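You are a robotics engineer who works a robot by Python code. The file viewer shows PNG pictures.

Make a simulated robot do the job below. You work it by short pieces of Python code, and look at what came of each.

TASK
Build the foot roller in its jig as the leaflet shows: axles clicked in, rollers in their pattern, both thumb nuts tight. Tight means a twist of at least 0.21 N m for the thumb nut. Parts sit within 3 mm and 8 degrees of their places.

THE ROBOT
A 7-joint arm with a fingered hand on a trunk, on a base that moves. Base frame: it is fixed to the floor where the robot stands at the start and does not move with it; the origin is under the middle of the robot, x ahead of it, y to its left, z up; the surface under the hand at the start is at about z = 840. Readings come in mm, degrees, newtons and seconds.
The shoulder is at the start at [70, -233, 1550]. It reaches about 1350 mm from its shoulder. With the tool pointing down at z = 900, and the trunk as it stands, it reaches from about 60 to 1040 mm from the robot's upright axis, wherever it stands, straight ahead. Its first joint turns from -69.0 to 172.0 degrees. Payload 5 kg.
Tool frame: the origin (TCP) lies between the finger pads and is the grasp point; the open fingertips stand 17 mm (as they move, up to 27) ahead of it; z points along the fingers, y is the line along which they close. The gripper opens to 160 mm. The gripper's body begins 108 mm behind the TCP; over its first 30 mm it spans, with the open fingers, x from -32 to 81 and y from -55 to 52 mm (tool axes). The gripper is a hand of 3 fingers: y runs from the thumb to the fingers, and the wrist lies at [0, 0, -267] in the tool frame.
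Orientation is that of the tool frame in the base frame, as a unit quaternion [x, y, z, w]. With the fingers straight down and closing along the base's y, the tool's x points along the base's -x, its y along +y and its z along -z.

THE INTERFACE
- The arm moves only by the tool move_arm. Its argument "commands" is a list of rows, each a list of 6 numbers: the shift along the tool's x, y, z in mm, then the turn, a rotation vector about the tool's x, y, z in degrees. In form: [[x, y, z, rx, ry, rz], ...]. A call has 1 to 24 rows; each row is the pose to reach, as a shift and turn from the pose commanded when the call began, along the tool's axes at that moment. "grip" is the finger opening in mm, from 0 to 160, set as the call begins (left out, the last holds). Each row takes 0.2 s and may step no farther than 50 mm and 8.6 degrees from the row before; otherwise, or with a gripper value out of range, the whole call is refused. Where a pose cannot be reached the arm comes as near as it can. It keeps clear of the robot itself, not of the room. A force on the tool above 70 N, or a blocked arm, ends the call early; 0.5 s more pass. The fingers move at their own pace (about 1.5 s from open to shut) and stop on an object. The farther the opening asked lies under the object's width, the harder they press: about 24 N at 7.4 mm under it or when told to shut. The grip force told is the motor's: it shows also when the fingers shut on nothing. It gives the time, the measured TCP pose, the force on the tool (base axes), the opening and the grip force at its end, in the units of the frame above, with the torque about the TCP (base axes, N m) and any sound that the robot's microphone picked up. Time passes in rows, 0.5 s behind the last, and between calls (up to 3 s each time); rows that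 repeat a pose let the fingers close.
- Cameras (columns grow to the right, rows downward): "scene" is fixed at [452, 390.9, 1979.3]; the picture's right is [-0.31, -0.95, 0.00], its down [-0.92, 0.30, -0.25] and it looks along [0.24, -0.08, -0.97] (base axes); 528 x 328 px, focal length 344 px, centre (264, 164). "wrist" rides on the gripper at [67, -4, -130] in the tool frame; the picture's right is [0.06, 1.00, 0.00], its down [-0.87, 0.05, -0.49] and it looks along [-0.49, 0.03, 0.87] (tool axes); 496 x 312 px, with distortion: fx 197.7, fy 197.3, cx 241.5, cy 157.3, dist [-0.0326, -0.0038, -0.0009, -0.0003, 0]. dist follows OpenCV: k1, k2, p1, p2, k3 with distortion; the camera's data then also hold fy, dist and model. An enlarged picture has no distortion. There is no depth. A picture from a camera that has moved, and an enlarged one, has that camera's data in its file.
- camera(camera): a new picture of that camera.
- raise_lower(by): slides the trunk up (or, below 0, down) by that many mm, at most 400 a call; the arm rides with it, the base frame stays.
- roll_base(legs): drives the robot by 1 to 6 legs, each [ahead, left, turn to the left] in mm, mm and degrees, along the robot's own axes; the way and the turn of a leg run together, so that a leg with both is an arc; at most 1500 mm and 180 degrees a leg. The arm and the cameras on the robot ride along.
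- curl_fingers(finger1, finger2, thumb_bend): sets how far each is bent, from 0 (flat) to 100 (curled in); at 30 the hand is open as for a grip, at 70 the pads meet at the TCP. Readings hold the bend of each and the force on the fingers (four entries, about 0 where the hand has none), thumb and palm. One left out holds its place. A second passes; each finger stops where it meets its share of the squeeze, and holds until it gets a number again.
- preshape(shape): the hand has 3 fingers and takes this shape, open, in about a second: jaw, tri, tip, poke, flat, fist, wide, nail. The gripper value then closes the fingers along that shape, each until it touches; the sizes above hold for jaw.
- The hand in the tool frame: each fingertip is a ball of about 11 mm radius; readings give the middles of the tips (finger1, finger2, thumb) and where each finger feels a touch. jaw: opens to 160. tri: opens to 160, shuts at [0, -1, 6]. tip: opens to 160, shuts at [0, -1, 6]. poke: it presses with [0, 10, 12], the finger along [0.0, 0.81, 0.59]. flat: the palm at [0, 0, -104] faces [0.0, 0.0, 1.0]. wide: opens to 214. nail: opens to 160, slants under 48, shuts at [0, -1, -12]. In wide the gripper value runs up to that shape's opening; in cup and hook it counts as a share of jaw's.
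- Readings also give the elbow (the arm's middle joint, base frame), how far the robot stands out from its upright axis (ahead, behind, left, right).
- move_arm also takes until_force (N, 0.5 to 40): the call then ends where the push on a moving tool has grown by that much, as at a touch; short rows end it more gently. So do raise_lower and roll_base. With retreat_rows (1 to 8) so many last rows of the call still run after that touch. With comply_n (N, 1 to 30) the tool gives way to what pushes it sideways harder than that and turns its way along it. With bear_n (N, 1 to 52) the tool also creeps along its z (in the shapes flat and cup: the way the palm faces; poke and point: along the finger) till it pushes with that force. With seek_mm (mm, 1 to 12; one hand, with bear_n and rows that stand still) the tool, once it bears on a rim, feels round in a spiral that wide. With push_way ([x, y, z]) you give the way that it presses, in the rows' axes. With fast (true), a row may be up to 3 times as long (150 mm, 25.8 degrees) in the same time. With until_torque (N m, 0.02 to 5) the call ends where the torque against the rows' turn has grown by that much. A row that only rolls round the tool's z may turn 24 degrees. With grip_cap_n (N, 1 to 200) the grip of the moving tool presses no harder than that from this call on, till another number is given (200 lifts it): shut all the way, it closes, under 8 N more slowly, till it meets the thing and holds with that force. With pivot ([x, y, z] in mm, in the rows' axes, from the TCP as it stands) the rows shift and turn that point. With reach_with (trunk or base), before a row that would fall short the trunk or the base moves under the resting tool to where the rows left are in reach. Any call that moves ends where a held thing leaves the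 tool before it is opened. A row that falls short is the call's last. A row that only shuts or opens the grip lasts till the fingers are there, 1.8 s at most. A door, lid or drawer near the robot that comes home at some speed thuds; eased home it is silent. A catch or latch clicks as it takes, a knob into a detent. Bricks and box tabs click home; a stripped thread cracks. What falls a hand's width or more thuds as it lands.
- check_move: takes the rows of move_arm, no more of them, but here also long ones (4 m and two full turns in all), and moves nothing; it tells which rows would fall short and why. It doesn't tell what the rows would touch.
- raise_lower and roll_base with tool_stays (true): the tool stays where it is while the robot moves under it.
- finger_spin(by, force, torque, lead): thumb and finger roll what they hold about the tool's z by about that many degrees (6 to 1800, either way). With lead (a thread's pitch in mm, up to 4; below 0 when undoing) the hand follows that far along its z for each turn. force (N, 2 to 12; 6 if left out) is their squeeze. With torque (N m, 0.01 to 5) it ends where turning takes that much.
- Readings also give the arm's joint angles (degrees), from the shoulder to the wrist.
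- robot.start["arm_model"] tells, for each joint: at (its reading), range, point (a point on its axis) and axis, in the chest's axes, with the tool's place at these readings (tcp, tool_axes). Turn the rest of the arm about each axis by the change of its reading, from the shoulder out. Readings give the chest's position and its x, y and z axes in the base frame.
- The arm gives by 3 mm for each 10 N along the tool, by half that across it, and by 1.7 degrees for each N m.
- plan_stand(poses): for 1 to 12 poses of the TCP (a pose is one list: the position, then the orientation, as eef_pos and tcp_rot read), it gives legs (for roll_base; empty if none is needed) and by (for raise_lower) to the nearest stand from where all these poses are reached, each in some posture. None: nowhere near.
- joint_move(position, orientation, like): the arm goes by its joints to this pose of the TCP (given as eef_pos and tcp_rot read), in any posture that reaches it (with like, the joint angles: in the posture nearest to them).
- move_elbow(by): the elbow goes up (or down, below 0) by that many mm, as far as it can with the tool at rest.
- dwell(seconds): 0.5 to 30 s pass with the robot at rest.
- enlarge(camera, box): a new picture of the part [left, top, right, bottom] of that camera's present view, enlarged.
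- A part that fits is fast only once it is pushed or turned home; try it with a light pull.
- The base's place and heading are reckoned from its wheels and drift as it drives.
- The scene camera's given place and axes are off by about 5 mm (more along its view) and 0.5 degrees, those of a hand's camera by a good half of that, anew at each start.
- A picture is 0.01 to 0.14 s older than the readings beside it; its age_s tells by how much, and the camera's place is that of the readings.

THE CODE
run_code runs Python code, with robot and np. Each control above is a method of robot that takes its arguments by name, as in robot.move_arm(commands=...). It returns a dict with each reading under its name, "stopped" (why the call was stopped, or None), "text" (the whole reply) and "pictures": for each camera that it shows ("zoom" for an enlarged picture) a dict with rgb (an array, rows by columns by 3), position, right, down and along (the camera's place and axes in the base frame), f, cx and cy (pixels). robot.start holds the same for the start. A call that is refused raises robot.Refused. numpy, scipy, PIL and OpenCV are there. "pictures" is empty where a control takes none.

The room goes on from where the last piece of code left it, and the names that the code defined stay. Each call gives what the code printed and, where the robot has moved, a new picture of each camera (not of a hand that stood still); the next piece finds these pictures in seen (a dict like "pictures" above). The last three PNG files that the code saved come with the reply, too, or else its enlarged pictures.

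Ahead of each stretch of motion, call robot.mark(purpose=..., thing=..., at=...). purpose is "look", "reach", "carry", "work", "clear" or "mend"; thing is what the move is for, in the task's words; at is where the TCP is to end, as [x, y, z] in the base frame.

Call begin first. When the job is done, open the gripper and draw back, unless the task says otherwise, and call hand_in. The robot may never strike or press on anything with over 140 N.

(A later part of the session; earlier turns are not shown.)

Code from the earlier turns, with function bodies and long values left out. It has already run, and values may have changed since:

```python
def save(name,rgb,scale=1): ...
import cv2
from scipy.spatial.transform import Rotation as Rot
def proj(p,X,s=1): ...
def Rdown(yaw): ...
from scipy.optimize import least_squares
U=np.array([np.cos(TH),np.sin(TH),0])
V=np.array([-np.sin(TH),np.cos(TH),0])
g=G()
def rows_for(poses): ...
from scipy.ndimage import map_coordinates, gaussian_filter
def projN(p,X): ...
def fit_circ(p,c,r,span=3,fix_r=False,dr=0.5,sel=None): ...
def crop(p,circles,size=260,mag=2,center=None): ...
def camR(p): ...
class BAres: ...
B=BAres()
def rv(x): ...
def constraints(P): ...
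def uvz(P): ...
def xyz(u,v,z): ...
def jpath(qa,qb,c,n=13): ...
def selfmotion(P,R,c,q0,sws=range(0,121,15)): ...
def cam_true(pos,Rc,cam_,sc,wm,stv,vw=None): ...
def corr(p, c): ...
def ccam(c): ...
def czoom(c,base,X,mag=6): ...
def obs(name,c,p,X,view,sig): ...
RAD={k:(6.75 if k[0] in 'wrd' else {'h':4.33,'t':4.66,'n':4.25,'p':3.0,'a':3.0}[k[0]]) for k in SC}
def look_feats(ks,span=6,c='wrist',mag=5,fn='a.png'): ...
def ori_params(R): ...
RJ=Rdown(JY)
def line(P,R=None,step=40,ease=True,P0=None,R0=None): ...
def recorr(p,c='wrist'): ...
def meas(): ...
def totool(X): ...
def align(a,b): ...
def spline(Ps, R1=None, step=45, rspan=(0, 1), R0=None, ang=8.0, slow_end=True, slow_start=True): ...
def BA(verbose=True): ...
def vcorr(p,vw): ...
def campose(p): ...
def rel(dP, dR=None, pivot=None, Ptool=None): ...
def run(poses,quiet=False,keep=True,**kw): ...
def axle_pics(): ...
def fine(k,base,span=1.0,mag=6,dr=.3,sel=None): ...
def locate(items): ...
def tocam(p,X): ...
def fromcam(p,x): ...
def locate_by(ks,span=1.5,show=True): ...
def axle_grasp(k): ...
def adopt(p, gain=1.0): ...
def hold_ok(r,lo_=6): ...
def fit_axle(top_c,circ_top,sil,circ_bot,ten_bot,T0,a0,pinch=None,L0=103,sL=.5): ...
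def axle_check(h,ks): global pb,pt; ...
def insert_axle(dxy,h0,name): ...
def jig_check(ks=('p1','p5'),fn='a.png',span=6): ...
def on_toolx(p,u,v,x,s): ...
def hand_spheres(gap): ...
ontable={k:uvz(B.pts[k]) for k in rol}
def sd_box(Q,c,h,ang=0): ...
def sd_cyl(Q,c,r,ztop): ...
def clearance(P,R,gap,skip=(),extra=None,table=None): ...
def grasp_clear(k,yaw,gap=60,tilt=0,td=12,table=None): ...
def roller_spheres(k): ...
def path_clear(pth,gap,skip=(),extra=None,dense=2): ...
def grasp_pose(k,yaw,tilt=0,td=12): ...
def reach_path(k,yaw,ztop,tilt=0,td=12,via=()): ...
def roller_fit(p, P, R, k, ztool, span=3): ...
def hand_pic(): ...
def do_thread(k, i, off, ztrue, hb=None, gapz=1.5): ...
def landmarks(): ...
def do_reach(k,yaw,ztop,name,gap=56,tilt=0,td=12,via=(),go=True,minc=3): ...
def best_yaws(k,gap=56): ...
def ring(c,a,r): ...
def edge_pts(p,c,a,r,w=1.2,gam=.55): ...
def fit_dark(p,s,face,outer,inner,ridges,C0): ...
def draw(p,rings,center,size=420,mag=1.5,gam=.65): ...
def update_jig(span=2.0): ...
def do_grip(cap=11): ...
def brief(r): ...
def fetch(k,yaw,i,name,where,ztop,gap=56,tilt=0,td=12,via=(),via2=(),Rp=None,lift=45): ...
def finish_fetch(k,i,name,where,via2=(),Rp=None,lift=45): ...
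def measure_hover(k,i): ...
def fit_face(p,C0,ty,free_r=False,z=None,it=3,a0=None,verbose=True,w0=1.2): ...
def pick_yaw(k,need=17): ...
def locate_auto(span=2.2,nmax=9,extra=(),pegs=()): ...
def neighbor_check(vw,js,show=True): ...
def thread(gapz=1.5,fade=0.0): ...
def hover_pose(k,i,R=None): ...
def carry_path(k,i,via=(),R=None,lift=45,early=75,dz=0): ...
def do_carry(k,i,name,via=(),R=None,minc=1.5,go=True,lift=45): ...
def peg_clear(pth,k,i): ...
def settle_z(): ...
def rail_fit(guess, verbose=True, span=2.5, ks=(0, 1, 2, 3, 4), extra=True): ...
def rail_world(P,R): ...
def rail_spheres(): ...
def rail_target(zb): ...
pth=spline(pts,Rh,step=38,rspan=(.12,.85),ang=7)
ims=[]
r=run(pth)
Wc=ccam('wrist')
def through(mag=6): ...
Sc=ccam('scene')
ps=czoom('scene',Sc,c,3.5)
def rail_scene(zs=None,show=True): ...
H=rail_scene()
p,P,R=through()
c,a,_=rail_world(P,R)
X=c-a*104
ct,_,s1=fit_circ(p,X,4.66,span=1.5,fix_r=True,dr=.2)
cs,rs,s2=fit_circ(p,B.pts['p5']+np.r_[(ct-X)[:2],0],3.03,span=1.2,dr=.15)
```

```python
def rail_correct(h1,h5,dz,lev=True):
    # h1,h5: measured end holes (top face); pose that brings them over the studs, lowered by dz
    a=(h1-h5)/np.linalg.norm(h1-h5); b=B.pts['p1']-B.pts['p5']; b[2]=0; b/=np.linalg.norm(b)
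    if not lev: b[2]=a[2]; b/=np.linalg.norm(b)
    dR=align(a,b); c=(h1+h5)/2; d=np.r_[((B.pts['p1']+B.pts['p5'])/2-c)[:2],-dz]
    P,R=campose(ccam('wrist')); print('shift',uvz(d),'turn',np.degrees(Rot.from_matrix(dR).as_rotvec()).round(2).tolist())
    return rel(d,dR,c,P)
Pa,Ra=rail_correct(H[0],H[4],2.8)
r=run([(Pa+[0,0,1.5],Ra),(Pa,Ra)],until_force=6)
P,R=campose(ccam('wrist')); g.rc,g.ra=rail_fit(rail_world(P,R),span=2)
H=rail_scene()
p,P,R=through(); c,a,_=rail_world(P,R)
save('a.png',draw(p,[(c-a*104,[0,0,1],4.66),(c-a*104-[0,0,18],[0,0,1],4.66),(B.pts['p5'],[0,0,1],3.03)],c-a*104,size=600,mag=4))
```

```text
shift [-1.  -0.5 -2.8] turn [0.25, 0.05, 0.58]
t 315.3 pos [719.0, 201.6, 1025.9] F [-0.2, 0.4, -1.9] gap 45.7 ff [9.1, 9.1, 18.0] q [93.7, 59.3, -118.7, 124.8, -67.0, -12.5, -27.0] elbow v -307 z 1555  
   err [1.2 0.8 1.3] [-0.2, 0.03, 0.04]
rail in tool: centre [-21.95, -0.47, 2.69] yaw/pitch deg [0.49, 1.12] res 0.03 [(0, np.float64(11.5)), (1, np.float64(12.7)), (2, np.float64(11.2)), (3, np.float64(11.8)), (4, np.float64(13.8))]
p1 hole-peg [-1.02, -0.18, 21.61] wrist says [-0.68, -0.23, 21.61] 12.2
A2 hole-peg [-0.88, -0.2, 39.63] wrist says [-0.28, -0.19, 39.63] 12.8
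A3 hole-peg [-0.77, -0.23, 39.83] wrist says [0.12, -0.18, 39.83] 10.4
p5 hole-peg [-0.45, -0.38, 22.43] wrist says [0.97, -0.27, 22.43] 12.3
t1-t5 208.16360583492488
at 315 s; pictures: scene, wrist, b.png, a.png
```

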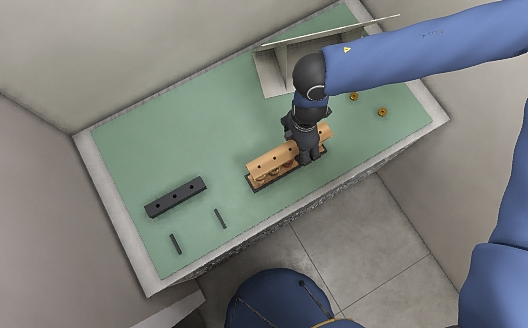

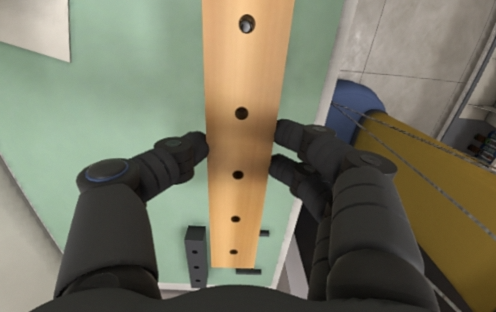

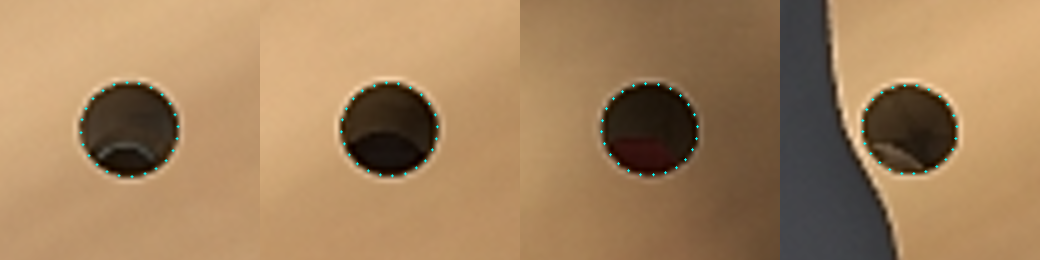

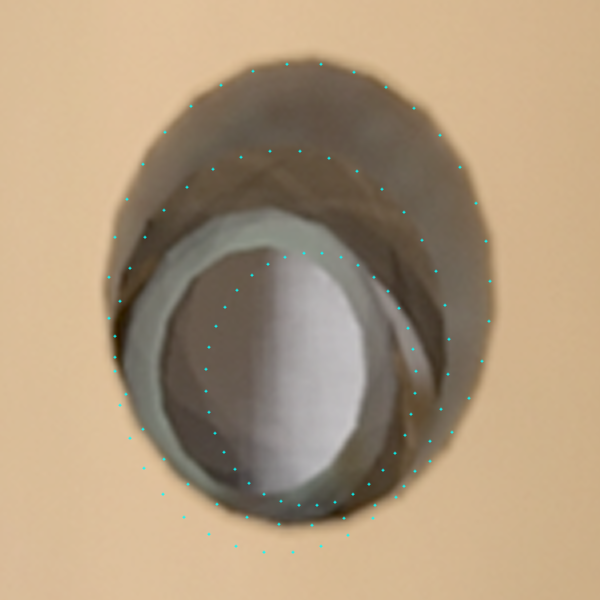

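```python
Pa,Ra=rel(xyz(.45,0,0),rv([0,0,-.08]),g.P,g.P); print(g.P)
zs=[1023.6,1022.2,1020.8,1019.2,1015,1010,1006,1004.2,1002.6,1001,998,995,993.2,992.0,991.2]
r=run([(np.r_[Pa[:2],z],Ra) for z in zs],until_force=6); print(r['text'])
P,R=campose(ccam('wrist')); g.rc,g.ra=rail_fit(rail_world(P,R),span=3)
H=rail_scene(show=False)
Sc=ccam('scene'); ps=czoom('scene',Sc,B.pts['A3']-[0,0,40],3.5); save('b.png',ps['rgb'],2)
```

```text
[ 717.8  200.8 1024.6]
t 318.5 pos [718.0, 200.5, 992.2] F [-0.4, -0.2, -0.6] gap 45.3 ff [9.1, 9.1, 18.3] q [90.5, 58.5, -119.1, 122.7, -64.6, -14.7, -28.7] elbow v -304 z 1534  
   err [-0.2 -0.4  1. ] [-0.2, 0.03, 0.12]
t: 318.5
eef_pos: [718.0, 200.5, 992.2]
tcp_rot: [0.776, -0.63, -0.006, -0.004]
ft_force: [-0.4, -0.2, -0.6]
wrist_torque: [-0.02, -0.02, -0.07]
finger_gap: 45.3
grasp_force: 20.0
shape: tip
bend: [59.0, 59.0, 59.0]
finger forces: [9.1, 9.1, 0.0, 0.1, 18.3, 0.0]
fingertips: [[14.2, 32.6, 6.0], [-15.4, 32.5, 5.4], [0.2, -34.2, 5.1]]
touch: [[14.5, 25.6, 6.3], [-14.7, 25.1, 6.6], [0.3, -25.5, 5.1]]
joint angles: [90.5, 58.5, -119.1, 122.7, -64.6, -14.7, -28.7]
elbow: [638.3, -176.2, 1533.9]
joints allow a turn about the tool's z of: [200.0, -140.0]
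trunk travel left (down, up): [-942.0, -2.0]
robot x, y, heading: [101.8, 419.5, 12.3]
stands out: [651.0, 280.0, 280.0, 796.0]
chest position: [110.5, 412.2, 1552.3]
chest axes: [[0.9767, 0.2145, -0.0038], [-0.2144, 0.9767, 0.0051], [0.0048, -0.0041, 1.0]]
rail in tool: centre [-22.11, -0.56, 3.02] yaw/pitch deg [0.39, 0.96] res 0.07 [(0, np.float64(7.7)), (1, np.float64(12.5)), (2, np.float64(10.4)), (3, np.float64(11.2)), (4, np.float64(9.0))]
p1 hole-peg [-1.08, -0.24, -11.41] wrist says [-0.1, 1.22, -11.41] 7.8
A2 hole-peg [-0.77, -0.26, 6.38] wrist says [0.21, 1.27, 6.38] 12.1
A3 hole-peg [-0.48, -0.34, 6.35] wrist says [0.53, 1.28, 6.35] 10.0
p5 hole-peg [0.32, 2.43, -11.52] wrist says [1.2, 1.18, -11.52] 7.0
t1-t5 205.2886847913252
at 319 s; pictures: scene, wrist, b.png
```

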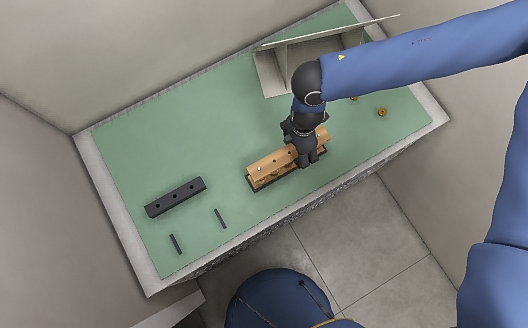

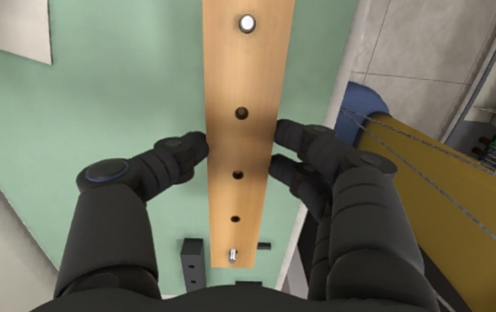

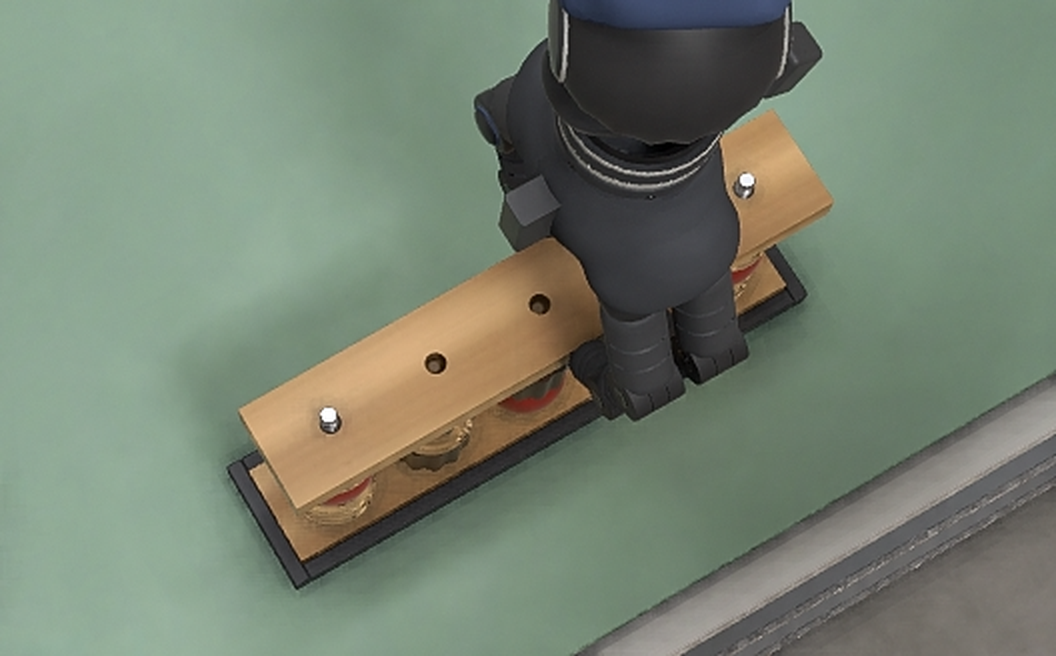

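```python
robot.mark(purpose='work',thing='top rail',at=(g.P-[0,0,2]).round().tolist())
P0=g.P.copy(); r=run([(P0-[0,0,z],g.R) for z in (.8,1.5,2.0,2.0)],until_force=5); print(r['wrist_torque'],r['touch'])
Wc=ccam('wrist'); P,R=campose(Wc); print(P)
p=czoom('wrist',Wc,B.pts['p1']-[0,0,6],10); im1=draw(p,[],B.pts['p1']-[0,0,6],size=500,mag=3,gam=.9)
Sc=ccam('scene'); ims=[im1]
for k in ('n1','n2'):
    p=czoom('scene',Sc,B.pts[k]); ims.append(draw(p,[(B.pts[k],[0,0,1],4.25),(B.pts[k],[0,0,1],14.7)],B.pts[k]-[0,0,7],size=500,mag=6,gam=.8))
save('a.png',np.hstack(ims))
```

```text
t 319.9 pos [717.0, 200.9, 992.4] F [1.2, 0.2, -0.9] gap 45.4 ff [9.3, 9.4, 18.5] q [90.3, 58.5, -119.0, 122.6, -64.5, -14.7, -28.9] elbow v -301 z 1536 STOPPED stopped in row 4: the force on the tool changed by as much as was asked; the commanded pose now lies on the row's line, as far along as the tool got 
   err [-1.2  0.   3.2] [-0.13, 0.12, 0.12]
[-0.02, 0.01, 0.01] [[15.4, 25.3, 6.6], [-14.7, 24.5, 5.3], [-0.1, -25.2, 5.3]]
[718.7 200.5 992.3]
at 320 s; pictures: scene, wrist, a.png
```

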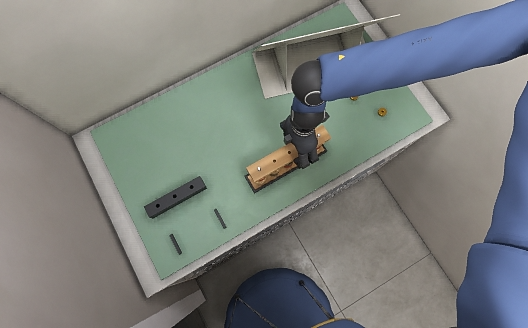

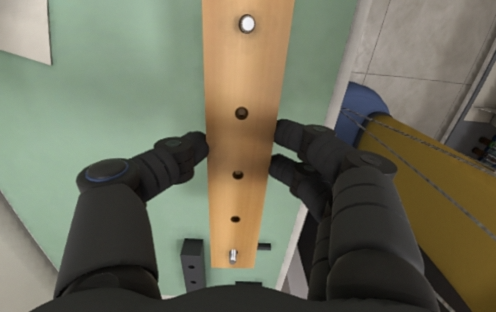

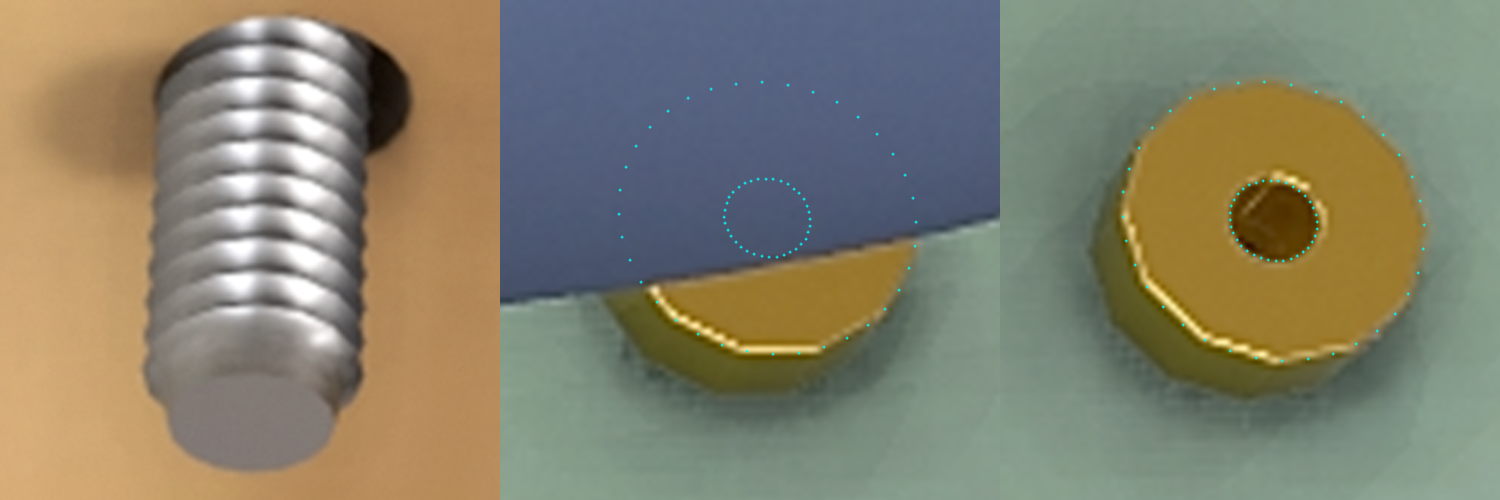

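```python
X=B.pts['n2']; p=czoom('scene',Sc,X,8)
save('a.png',np.hstack([draw(p,[(X,[0,0,1],14.7),(X-[0,0,h],[0,0,1],14.7)],X-[0,0,7],size=520,mag=5,gam=.7) for h in (8,10,14)]))
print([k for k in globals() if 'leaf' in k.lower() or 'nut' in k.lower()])
import os,glob; print([f for f in os.listdir('.') if not f.endswith('_zoom.png')][:80])
```

```text
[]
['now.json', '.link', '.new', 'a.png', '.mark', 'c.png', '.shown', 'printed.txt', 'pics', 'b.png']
at 320 s; pictures: a.png
```

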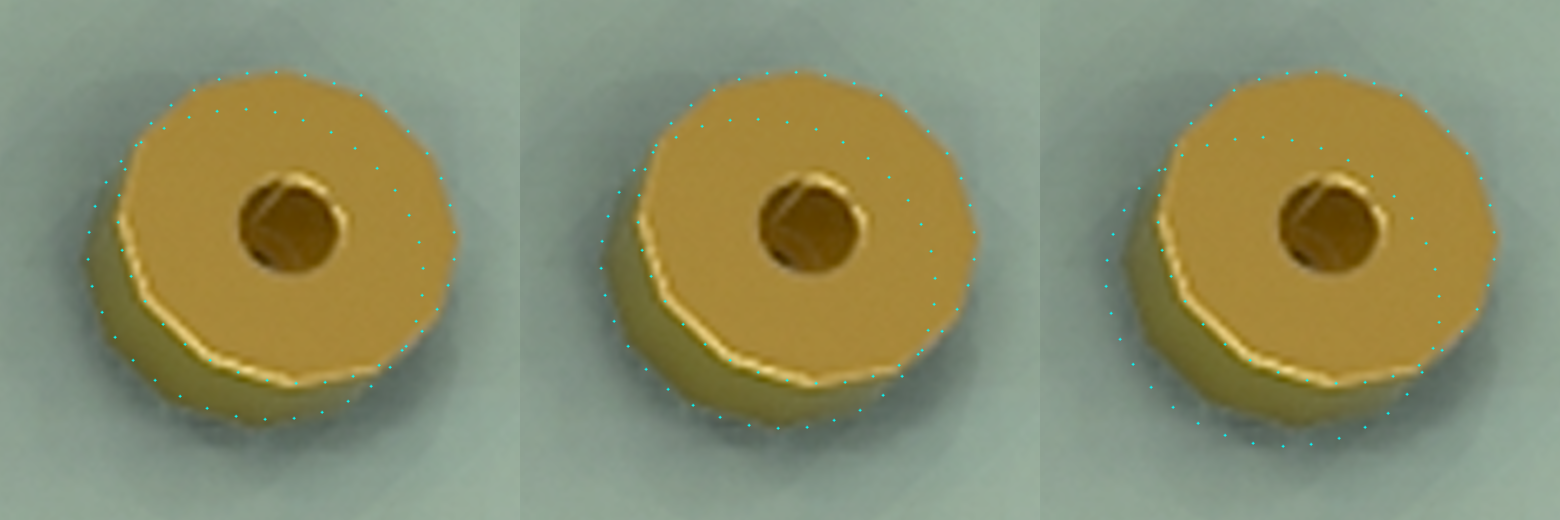

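```python
_clear0=clearance
def clearance(P,R,gap,skip=(),extra=None,table=None):
    best=_clear0(P,R,gap,skip,extra,table)
    if 'top' not in skip:
        S=hand_spheres(gap)
        if extra is not None: S=np.vstack([S,extra])
        X=S[:,:3]@R.T+P; Q=np.c_[X@U,X@V,X[:,2]]; d=(sd_box(Q,(745,70.7,980),(24.5,135,9.5))-S[:,3]).min()
        best=min(best,(round(float(d),1),'top'))
    return best
for k in ('n1','n2'):
    for yaw in (12,35,57,80,102,125,150):
        gp=np.r_[B.pts[k][:2],869]; R=Rdown(yaw)
        t=robot.check_move(commands=rows_for([(g.P+[0,0,60],g.R),(gp+[0,0,150],R),(gp,R)]))['text'].split('\n')[0]
        print(k,yaw,clearance(gp,R,42),clearance(gp+[0,0,60],R,42),t[:90])
print(ontable)
```

```text
n1 12 (4.2, 'stand') (4.2, 'stand') every row is in reach
n1 35 (13.0, 'stand') (13.0, 'stand') every row is in reach
n1 57 (-1.4, 'stand') (-1.4, 'stand') every row is in reach
n1 80 (-9.1, 'stand') (-9.1, 'stand') every row is in reach
n1 102 (-7.0, 'stand') (-7.0, 'stand') every row is in reach
n1 125 (4.7, 'stand') (4.7, 'stand') every row is in reach
n1 150 (-11.5, 'stand') (-11.5, 'stand') every row is in reach
n2 12 (86.7, 'stand') (86.7, 'stand') every row is in reach
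n2 35 (95.6, 'stand') (95.6, 'stand') every row is in reach
n2 57 (81.1, 'stand') (81.1, 'stand') every row is in reach
n2 80 (73.4, 'stand') (73.4, 'stand') every row is in reach
n2 102 (75.5, 'stand') (75.5, 'stand') every row is in reach
n2 125 (87.2, 'stand') (87.2, 'stand') every row is in reach
n2 150 (71.0, 'stand') (71.0, 'stand') every row is in reach
{}
at 320 s; pictures: scene, wrist
```

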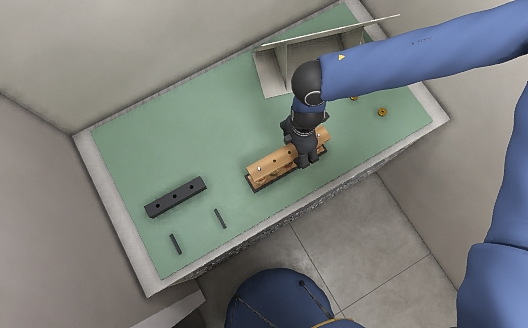

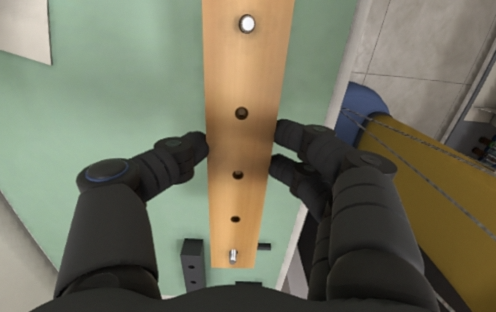

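```python
gp=np.r_[B.pts['n2'][:2],879]; Rn=RJ.copy(); gp=gp-Rn[:,1]*1.5
up=np.r_[g.P[:2],1040]; d=gp-up; d[2]=0; ee=d/np.linalg.norm(d)
pts=[g.P,up-[0,0,8],up+ee*50+[0,0,8],np.r_[(gp-ee*110)[:2],1015],gp+[0,0,50],gp]
pth=spline(pts,Rn,rspan=(.15,.8))
print(len(pth),path_clear(pth[2:],42)[:2],[clearance(P_,R_,42) for P_,R_ in pth[:6]],clearance(g.P,g.R,160))
r=robot.check_move(commands=rows_for(pth)); assert 'every row' in r['text']
robot.mark(purpose='clear',thing='top rail',at=g.P.round().tolist())
r=robot.preshape(shape='nail'); g.last=r; print(r['finger_gap'],r['fingertips'],r['ft_force'])
robot.mark(purpose='reach',thing='thumb nut',at=(gp-[0,0,10]).round().tolist())
r=run(pth,grip=40); print(r['fingertips'],r['bend'])
p=hand_pic(); P,R=campose(p); c_,r_,s=fit_circ(p,B.pts['n2'],4.25,span=4,dr=.3); print(uvz(c_),r_,s,'in tool',R.T@(c_-P))
save('a.png',draw(p,[(c_,[0,0,1],r_),(c_,[0,0,1],14.7),(c_-[0,0,10],[0,0,1],14.7)],c_,size=800,mag=2.4))
```

```text
13 (15.6, 'top') [(10.5, 'top'), (39.3, 'top'), (40.0, 'peg5'), (38.5, 'peg5'), (40.3, 'top'), (66.4, 'top')] (55.0, 'top')
149.3 [[14.8, 87.7, 7.5], [-15.3, 88.1, 8.5], [-0.3, -87.9, 5.4]] [-0.5, 0.3, -0.7]
t 324.0 pos [788.2, -159.9, 881.5] F [0.5, 0.1, -1.0] gap 39.7 ff [0.1, 0.1, 0.0] q [84.0, 77.5, -123.0, 93.5, -51.2, -3.7, -74.5] elbow v -386 z 1517  
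   err [ 0.8 -1.   2.5] [0.25, -0.06, -0.01]
[[15.7, 29.1, -12.6], [-14.4, 30.1, -12.1], [0.2, -32.4, -13.2]] [65.0, 65.0, 50.0]
[ 736.6 -317.1  863.9] 4.598855286958699 10.722670246100249 in tool [-1.   1.6 18. ]
at 324 s; pictures: scene, wrist, a.png
```

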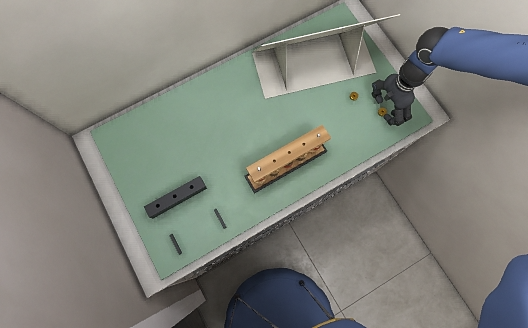

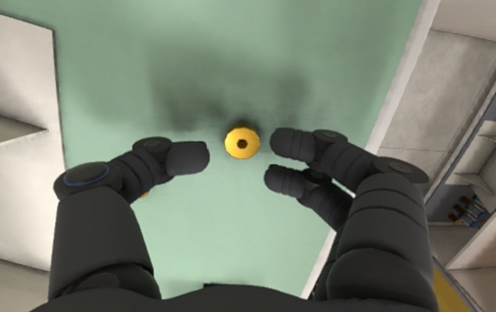

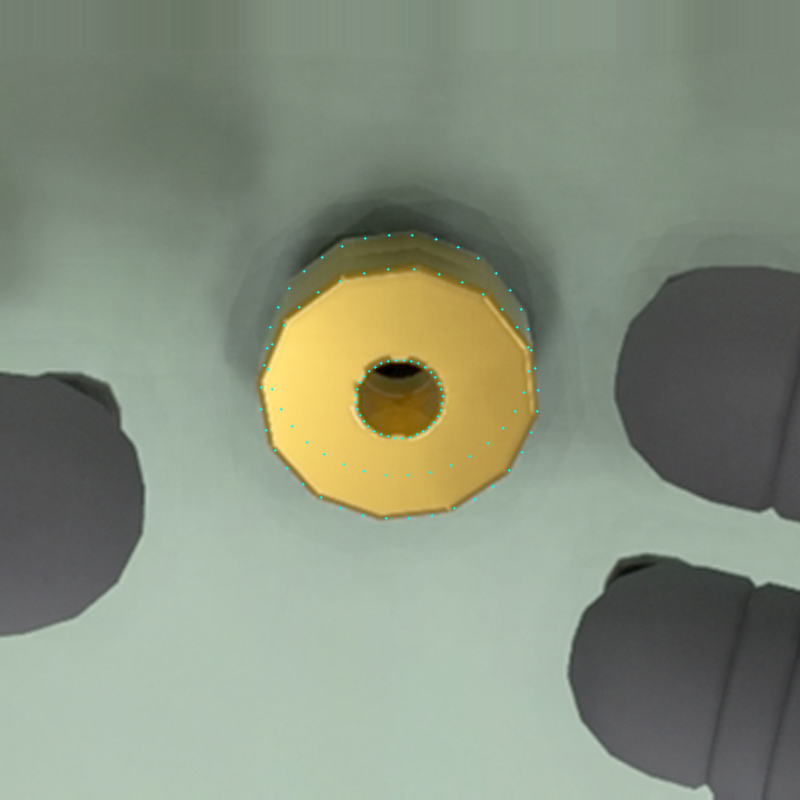

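```python
Pa=g.P+g.R@np.array([-.4,-.5,0]); print(g.P)
zs=[871,862,856,853.5,852,850.8,849.8,848.9,848.1]
r=run([(np.r_[Pa[:2],z],g.R) for z in zs],until_force=2.5)
for k in ['finger_gap','finger forces','fingertips','touch']: print(k,r.get(k))
def nut_in_tool(guess=(0,1.5,-14),span=4,show=None):
    p=hand_pic(); P,R=campose(p); c_,r_,s=fit_circ(p,P+R@np.array(guess,float),4.6,span=span,dr=.3,fix_r=True)
    c2,r2,s2=fit_circ(p,c_,14.4,span=1,dr=.5)
    print('nut in tool',R.T@(c_-P),'outer',R.T@(c2-P),'r %.2f'%r2,round(s,1),round(s2,1))
    if show: save(show,draw(p,[(c_,[0,0,1],4.6),(c2,[0,0,1],r2),(c2-[0,0,10],[0,0,1],r2)],c_,size=700,mag=2.2))
    return p,R.T@(c_-P)
P,R=campose(ccam('wrist')); print(P,g.P)
p,t=nut_in_tool((0,1.5,P[2]-863.9),show='a.png')
```

```text
[ 787.4 -158.9  879. ]
t 327.0 pos [788.5, -158.1, 852.2] F [-0.1, 0.0, -0.5] gap 40.1 ff [0.1, 0.0, 0.0] q [80.9, 75.7, -123.2, 91.2, -47.9, -3.2, -74.6] elbow v -380 z 1504 STOPPED stopped in row 9: the force on the tool changed by as much as was asked; the commanded pose now lies on the row's line, as far along as the tool got 
   err [0.7 0.3 4.1] [0.25, -0.06, -0.01]
finger_gap 40.1
finger forces [0.1, 0.0, 0.0, 0.0, 0.0, 0.1]
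fingertips [[15.7, 29.1, -12.6], [-14.4, 30.1, -12.1], [0.1, -32.2, -13.9]]
touch None
[ 788.8 -158.2  851.8] [ 788.5 -158.1  852.2]
nut in tool [ -1.    2.9 -12.1] outer [ -1.    3.  -12.1] r 14.35 9.7 9.9
at 327 s; pictures: scene, wrist, a.png
```

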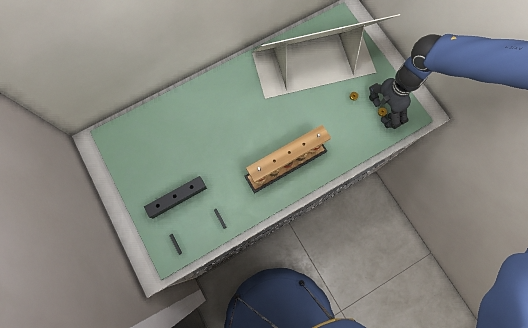

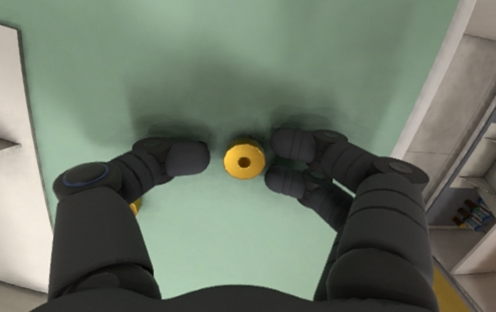

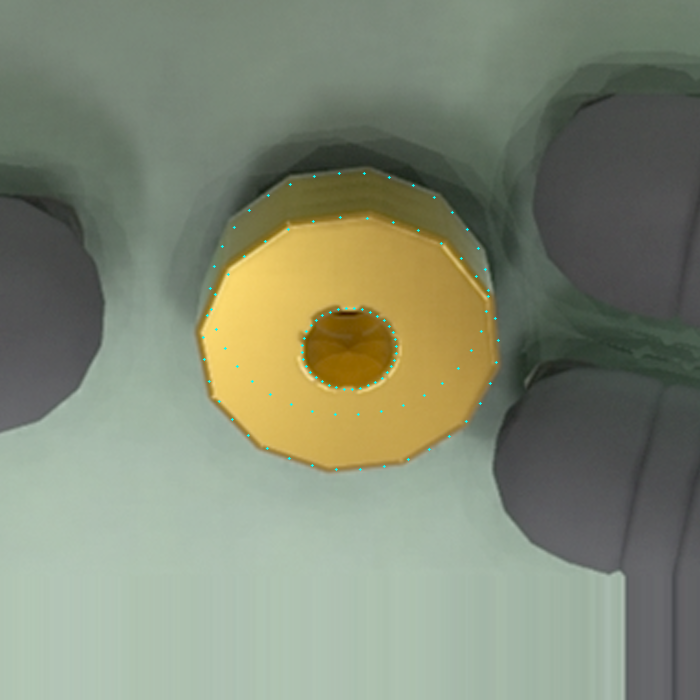

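```python
g.P=np.r_[Pa[:2],851.8]; g.R=RJ.copy()
r=robot.move_arm(commands=[[0]*6]*3,bear_n=3); g.last=r; print(r['text'])
r=robot.move_arm(commands=[[0]*6]*5,bear_n=3,grip=0,grip_cap_n=8); g.last=r; print(r['text'])
P,R=campose(ccam('wrist')); print(P,g.P)
p,t=nut_in_tool((0,1.5,P[2]-863.9),show='a.png')
```

```text
t: 328.1
eef_pos: [788.2, -158.2, 850.9]
tcp_rot: [0.777, -0.63, -0.001, -0.002]
ft_force: [-0.2, 0.6, 2.3]
mean force: [0.16, 0.22, 0.77]
wrist_torque: [0.01, -0.01, -0.01]
finger_gap: 39.7
grasp_force: 0.0
shape: nail
bend: [65.0, 65.0, 50.0]
finger forces: [0.1, 0.5, 0.0, 0.1, 1.7, 0.0]
fingertips: [[15.7, 29.1, -12.6], [-14.4, 30.1, -12.1], [-0.2, -31.9, -13.5]]
touch: [-, [-11.4, 24.7, -0.8], [0.2, -31.5, -1.3]]
joint angles: [80.7, 75.6, -123.1, 91.2, -47.7, -3.3, -74.6]
elbow: [493.9, -284.9, 1502.6]
joints allow a turn about the tool's z of: [250.0, -100.0]
trunk travel left (down, up): [-942.0, -2.0]
robot x, y, heading: [101.8, 419.5, 12.3]
stands out: [638.0, 280.0, 280.0, 858.0]
chest position: [108.5, 409.1, 1551.2]
chest axes: [[0.9767, 0.2145, -0.0027], [-0.2144, 0.9767, 0.0063], [0.004, -0.0056, 1.0]]
t: 330.0
eef_pos: [788.1, -157.5, 848.7]
tcp_rot: [0.777, -0.63, -0.002, -0.002]
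ft_force: [-0.5, -0.7, 2.4]
mean force: [-0.4, -0.03, 2.34]
wrist_torque: [0.02, 0.03, 0.01]
finger_gap: 18.8
grasp_force: 8.5
shape: nail
bend: [72.0, 71.0, 55.0]
finger forces: [3.3, 5.2, 0.1, 0.0, 6.1, 0.0]
fingertips: [[15.0, 17.3, -12.6], [-14.7, 18.8, -12.1], [-0.1, -23.1, -13.9]]
touch: [[10.0, 10.9, -11.7], [-9.4, 15.5, -10.2], [-1.5, -13.2, -13.1]]
joint angles: [80.6, 75.5, -123.1, 91.1, -47.8, -3.2, -74.5]
elbow: [500.5, -283.7, 1504.6]
joints allow a turn about the tool's z of: [250.0, -100.0]
trunk travel left (down, up): [-942.0, -2.0]
robot x, y, heading: [101.8, 419.5, 12.3]
stands out: [635.0, 280.0, 280.0, 858.0]
chest position: [108.6, 409.0, 1551.1]
chest axes: [[0.9767, 0.2144, -0.0028], [-0.2144, 0.9767, 0.0064], [0.0041, -0.0057, 1.0]]
[ 788.6 -157.5  850.6] [ 787.8 -158.4  851.8]
nut in tool [ -0.1   0.2 -13.3] outer [  0.2   0.3 -13.3] r 14.16 10.1 9.9
at 330 s; pictures: scene, wrist, a.png
```

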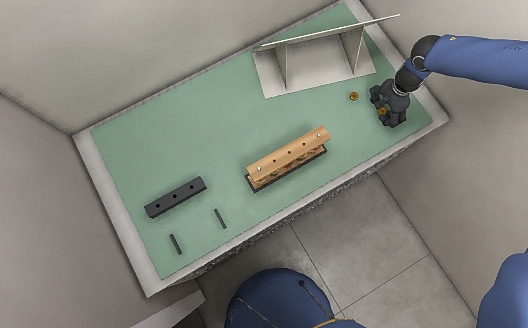

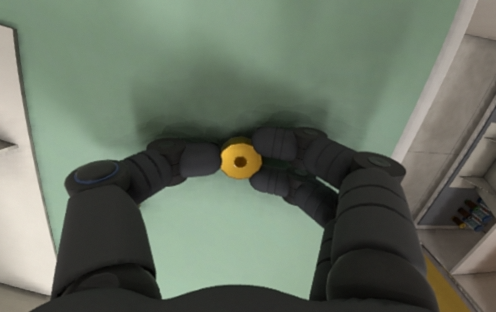

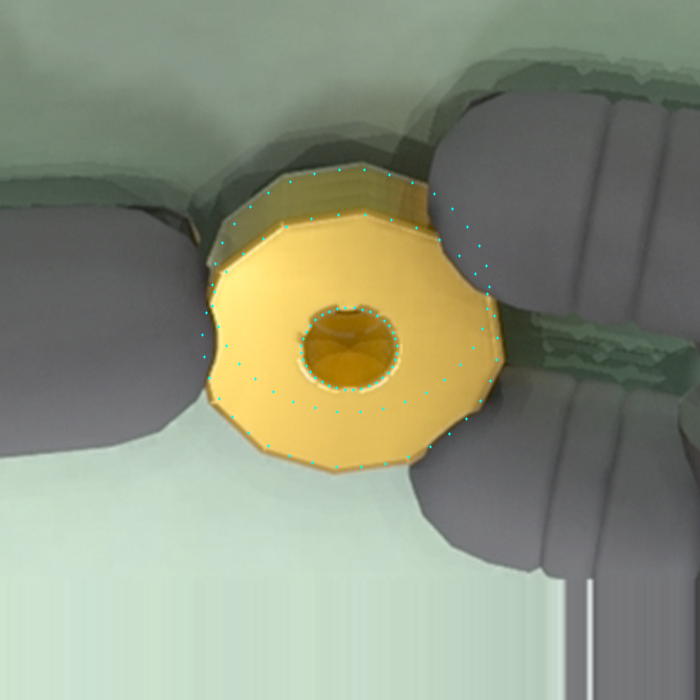

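```python
def update_top(ks=('p1','T2','T3','T4','p5'),show=None):
    Sc=ccam('scene'); ims=[]
    for k in ks:
        p=czoom('scene',Sc,B.pts[k]); c_,r_,s=fit_circ(p,B.pts[k],RAD[k],span=1.8,fix_r=True,dr=.4); print(k,np.round(uvz(c_),2).tolist(),'moved',np.round(uvz(c_-B.pts[k])[:2],2).tolist(),round(s,1))
        if s>8: B.pts[k]=c_
        ims.append(crop(p,[(c_,RAD[k])],mag=5))
    if show: save(show,np.hstack(ims))
for j in (2,3,4): B.pts['T%d'%j]=np.r_[B.pts['A%d'%j][:2],989.2]; RAD['T%d'%j]=4.66
update_top(show='b.png')
g.P=np.r_[Pa[:2],849.6]
robot.mark(purpose='carry',thing='thumb nut',at=np.r_[B.pts['p5'][:2],1001].round().tolist())
P0=g.P.copy(); r=run([(P0+[0,0,z],g.R) for z in (2,6,13,21)])
for k in ['finger_gap','finger forces','fingertips','touch']: print(k,r.get(k))
p,t=nut_in_tool((0,0.2,-13.3),show='a.png')
```

```text
p1 [745.2, 174.69, 1001.41] moved [-0.24, -0.06] 12.9
T2 [744.78, 122.18, 989.2] moved [-0.55, -0.53] 12.3
T3 [745.03, 70.18, 989.2] moved [-0.18, -0.52] 11.9
T4 [745.33, 18.09, 989.2] moved [0.25, -0.62] 12.0
p5 [745.16, -33.38, 1001.41] moved [0.23, -0.18] 12.4
t 331.3 pos [790.4, -159.5, 870.1] F [0.3, 0.8, 0.0] gap 18.3 ff [3.3, 3.6, 5.5] q [82.1, 77.0, -122.1, 92.6, -50.2, -3.7, -74.7] elbow v -380 z 1509  
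   err [ 2.6 -1.1 -0.5] [0.25, -0.06, -0.01]
finger_gap 18.3
finger forces [3.3, 3.6, 0.0, 0.0, 5.5, 0.0]
fingertips [[15.0, 17.3, -12.6], [-14.7, 18.8, -12.1], [-0.1, -23.1, -13.9]]
touch [[10.5, 10.9, -12.0], [-8.2, 14.7, -11.8], [-1.4, -13.0, -12.7]]
nut in tool [  0.2   0.1 -13.3] outer [  0.1   0.1 -13.3] r 14.24 10.3 9.3
at 331 s; pictures: scene, wrist, b.png, a.png
```

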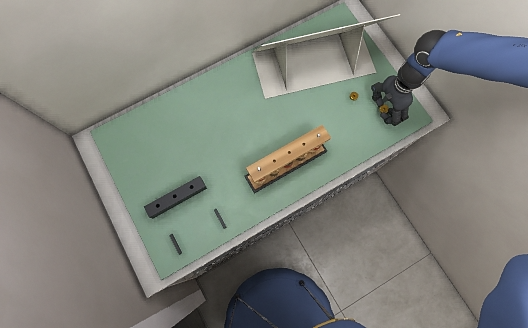

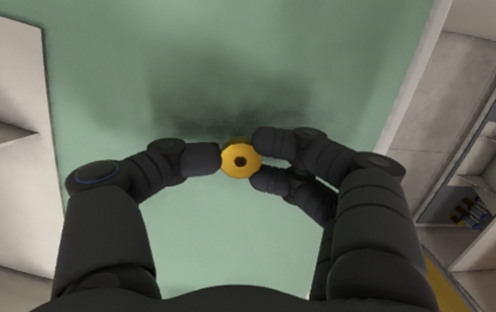

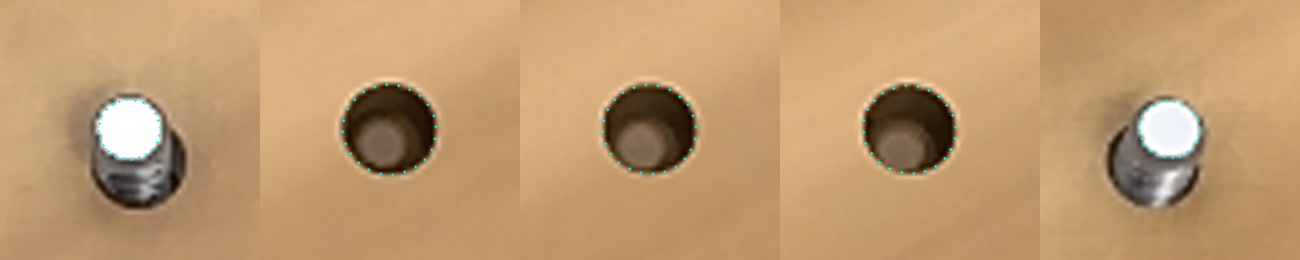

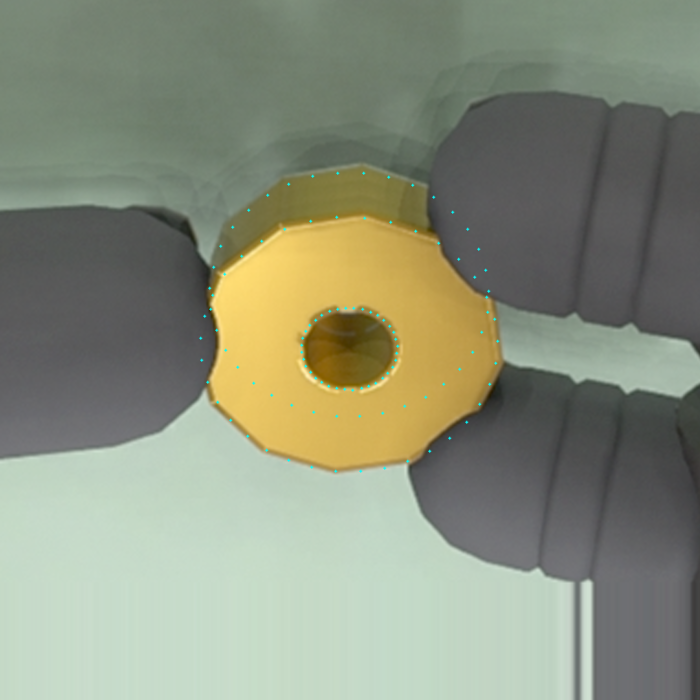

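```python
def nut_model(x,Rc=14.75,h=10.0,rh=4.6):
    # x: centre (3), tilt (2), phase, in the tool frame
    c=x[:3]; Rm=Rot.from_rotvec([x[3],x[4],0]).as_matrix(); A=x[5]+np.arange(13)*np.pi/6; top=np.c_[Rc*np.cos(A),Rc*np.sin(A),np.zeros(13)]
    pts=[]; nrm=[]; kind=[]
    for i in range(12):
        n=(top[i]+top[i+1]); n/=np.linalg.norm(n)
        for t in (.2,.4,.6,.8):
            q=top[i]*(1-t)+top[i+1]*t; pts.append(q); nrm.append(n); kind.append(0)
            if n[0]>.35: pts.append(q+[0,0,h]); nrm.append(n); kind.append(1)
    return np.array(pts)@Rm.T+c,np.array(nrm)@Rm.T,np.array(kind)
def nut_fit(p,x0,free=False,par=(14.75,10.0),show=None,w=.9):
    P,R=campose(p); rgb=np.asarray(p['rgb'],float); img=[gaussian_filter((rgb[...,k]/255)**.7*255,1.0) for k in range(3)]
    samp=lambda uv:np.stack([map_coordinates(i_,[uv[:,1],uv[:,0]],order=1,mode='nearest') for i_ in img],-1)
    def search(x,par,w):
        Q,N,K=nut_model(x,*par); ds=np.linspace(-w,w,31); prof=np.array([samp(projN(p,(Q+N*d)@R.T+P)) for d in ds])
        gr=np.linalg.norm(prof[2:]-prof[:-2],axis=2)/(2*(ds[1]-ds[0])); j=gr.argmax(0); out=samp(projN(p,(Q+N*1.3)@R.T+P))
        ok=(gr.max(0)>25)&~((np.abs(out[:,2]-out[:,1])<9)&(out[:,2]>=out[:,1]-1))
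        return projN(p,(Q+N*ds[j+1][:,None])@R.T+P),ok,gr.max(0)
    x=np.array(x0,float)
    if np.isnan(x[5]):
        x[5]=max((np.minimum(search(np.r_[x[:5],ph],par,.12)[2],150).sum(),ph) for ph in np.radians(np.arange(0,30,1.5)))[1]
    for it in range(4):
        uv,ok,_=search(x,par,w if it<2 else .45); K0=nut_model(x,*par)[2]; ph0=x[5]
        def f(y):
            pr=y[6:8] if free else par
            Q,N,K=nut_model(np.r_[y[:5],ph0],*pr); Rz=Rot.from_rotvec(Rot.from_rotvec([y[3],y[4],0]).apply([0,0,1.])*(y[5]-ph0)); Q=Rz.apply(Q-y[:3])+y[:3]; N=Rz.apply(N)
            if len(Q)!=len(uv): return np.full(ok.sum()+3,99.)
            a=projN(p,Q@R.T+P); T=np.cross(N,[0,0,1.]); t=projN(p,(Q+T)@R.T+P)-a; n=np.c_[t[:,1],-t[:,0]]; n/=np.linalg.norm(n,axis=1)[:,None]
            e=((uv-a)*n).sum(1)[ok]
            return np.r_[e,(y[2]-x0[2])*(100 if free else .5),(y[3:5]-x0[3:5])*(3000 if free else 1)]
        s=least_squares(f,np.r_[x,par] if free else x,loss='soft_l1',f_scale=.5,x_scale=[1,1,1,.05,.05,.05]+([1,1] if free else [])); x=s.x[:6]
        if free: par=tuple(s.x[6:8])
    print('nut centre',x[:3].round(2).tolist(),'tilt xy, phase',np.degrees(x[3:]).round(1).tolist(),np.round(par,2).tolist(),'n',ok.sum(),'rms %.2f'%np.sqrt(np.median(s.fun**2)))
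    if show:
        mag=700/rgb.shape[0]; im=cv2.resize(((rgb/255)**.7*255).astype(np.uint8),None,fx=mag,fy=mag,interpolation=cv2.INTER_CUBIC); Q,N,K=nut_model(x,*par)
        for q,o in zip((projN(p,Q@R.T+P)+.5)*mag-.5,ok if len(ok)==len(Q) else np.ones(len(Q),bool)): cv2.circle(im,(int(q[0]),int(q[1])),2,(0,255,255) if o else (255,0,0),-1)
        save(show,im)
    return x,par
def nut_pic(): return corr(robot.enlarge(camera='wrist',box=[199,132,282,184])['pictures']['zoom'],'wrist')
g.nx,_=nut_fit(nut_pic(),np.array([.2,.1,-13.3,0,0,np.nan]),par=(14.75,10.3),show='a.png')
```

```text
nut centre [1.21, 0.13, -15.5] tilt xy, phase [1.3, 3.7, 2.6] [14.75, 10.3] n 45 rms 0.32
at 331 s; pictures: a.png
```

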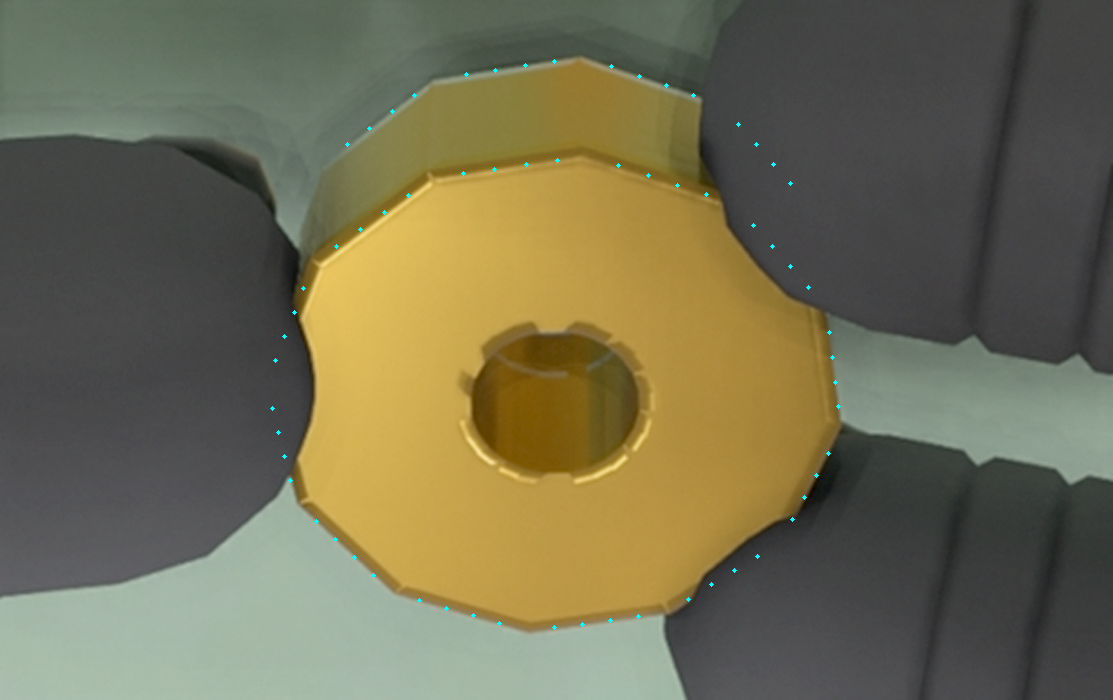

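```python
g.nx,_=nut_fit(nut_pic(),g.nx,par=(15,10.))
def nut_bottom(x): return x[:3]+Rot.from_rotvec([x[3],x[4],0]).apply([0,0,14.3])
Y0=220; Rs=Rdown(Y0); nb=nut_bottom(g.nx); hv=B.pts['p5']+[0,0,15]-Rs@nb; print(nb,uvz(hv))
d=hv-g.P; d[2]=0; ee=d/np.linalg.norm(d)
pts=[g.P,g.P+[0,0,45]+ee*3,np.r_[(g.P+ee*75)[:2],1005],np.r_[(hv-ee*70)[:2],1052],hv+[0,0,24],hv]
pth=spline(pts,Rs,step=34,rspan=(.06,.9),ang=7.8); ns=np.array([[0,0,-6,17.]])
print(len(pth),path_clear(pth[:-2],19,extra=ns,dense=3))
r=robot.check_move(commands=rows_for(pth)); print(r['text']); assert 'every row' in r['text']
r=run(pth); print(r['joints allow a turn about the tool\'s z of']); assert not r['stopped']
g.nx,_=nut_fit(nut_pic(),g.nx,par=(15,10.))
Wc=ccam('wrist'); p=hand_pic()
save('a.png',draw(p,[(B.pts['p5'],[0,0,1],3.03),(B.pts['p5']-[0,0,12.2],[0,0,1],4.0),(B.pts['p5']-[0,0,6],[0,0,1],4.0)],B.pts['p5'],size=800,mag=2.6))
```

```text
nut centre [0.52, 0.12, -14.37] tilt xy, phase [0.9, 4.5, 1.7] [15.0, 10.0] n 42 rms 0.46
[ 1.7 -0.1 -0.1] [ 743.7  -34.3 1016.3]
19 (30.1, 'peg5', [743.0, -48.0, 1046.0])
every row is in reach
fingertips at the last pose, as now bent (base frame): [[758.0, 116.0, 1029.0], [736.0, 96.0, 1029.0], [720.0, 138.0, 1030.0]]
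t 335.5 pos [734.3, 120.0, 1014.9] F [-0.3, 0.3, -0.6] gap 17.2 ff [3.3, 4.0, 5.9] q [94.2, 66.8, -120.0, 121.5, -66.5, -12.1, -155.6] elbow v -348 z 1555  
   err [-0.5  0.2 -1.4] [0.11, 0.04, -0.23]
[330.0, -10.0]
nut centre [0.3, 0.04, -13.17] tilt xy, phase [2.4, 0.8, 1.9] [15.0, 10.0] n 40 rms 0.35
at 335 s; pictures: scene, wrist, a.png
```

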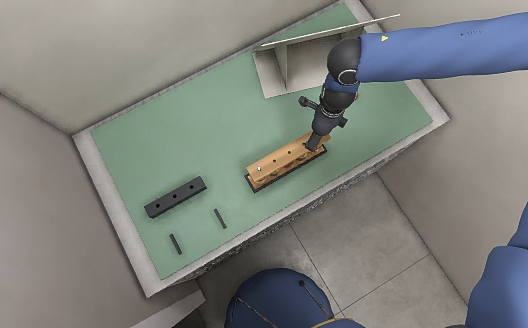

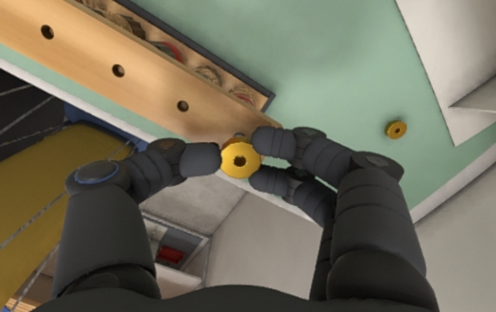

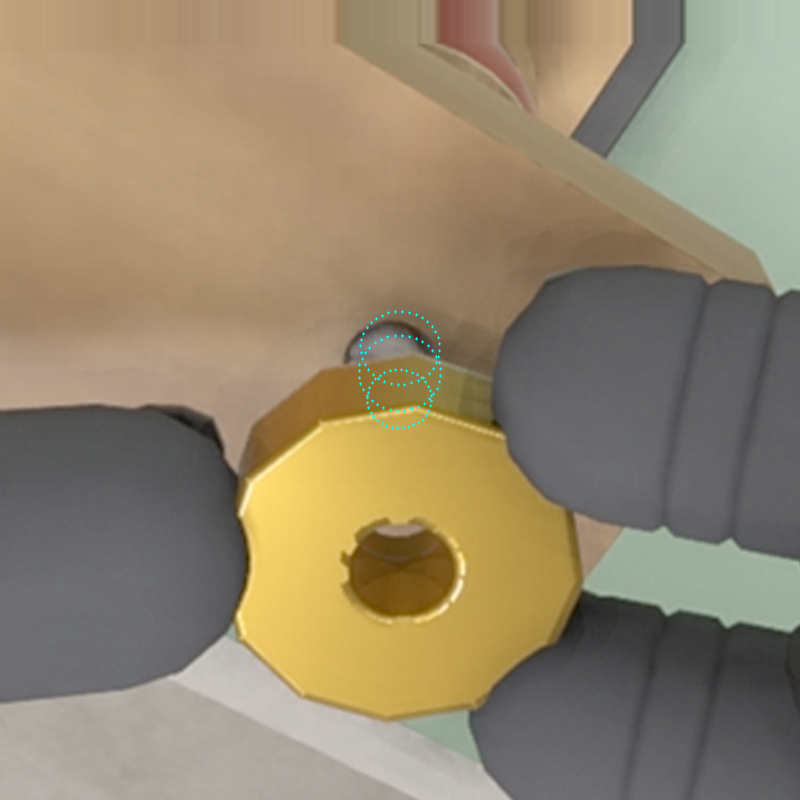

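```python
def nut_hover(stud,ks=('T2','T3','T4'),show=True):
    Wc=ccam('wrist'); items=[]
    for k in ks:
        uv=proj(Wc,B.pts[k])
        if not(8<uv[0]<488 and 8<uv[1]<280): continue
        p,c_,s=fine(k,Wc,span=3); print(k,np.round(uvz(c_-B.pts[k])[:2],2).tolist(),round(s,1),end='; ')
        if s>6: items.append((p,c_,k,.1))
    vw=locate(items); p=vcorr(nut_pic(),vw); P,R=campose(p); g.nx,_=nut_fit(p,g.nx,par=(15,10.))
    top=P+R@g.nx[:3]; bot=P+R@nut_bottom(g.nx); X=B.pts[stud]
    print('tool',P,'cmd',g.P,'top-stud',uvz(top-X),'bottom-stud',uvz(bot-X))
    if show:
        q=vcorr(corr(robot.enlarge(camera='wrist',box=[190,112,294,177+6])['pictures']['zoom'],'wrist'),vw)
        save('a.png',draw(q,[(X-[0,0,12.2],[0,0,1],4.0),(X-[0,0,6],[0,0,1],4.0),(top,[0,0,1],4.6)],X+[0,0,8],size=700,mag=2.2))
    g.Pt=P; return top,bot
top,bot=nut_hover('p5')
```

```text
T2 [-2.7, 1.48] 12.7; T3 [-2.59, 1.06] 12.2; T4 [-2.5, 0.74] 10.7; view [2.09, -0.13, -0.92, -0.03, -0.05, -0.03] res [0.4, -0.3, -0.1, -0.2, -0.0, 0.2]
nut centre [0.31, 0.04, -13.18] tilt xy, phase [2.3, 0.8, 1.7] [15.0, 10.0] n 40 rms 0.28
tool [ 736.2  118.4 1014.7] cmd [ 734.8  119.8 1016.3] top-stud [-0.1 -2.5 26.5] bottom-stud [-0.2 -1.9 12.2]
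at 335 s; pictures: a.png
```

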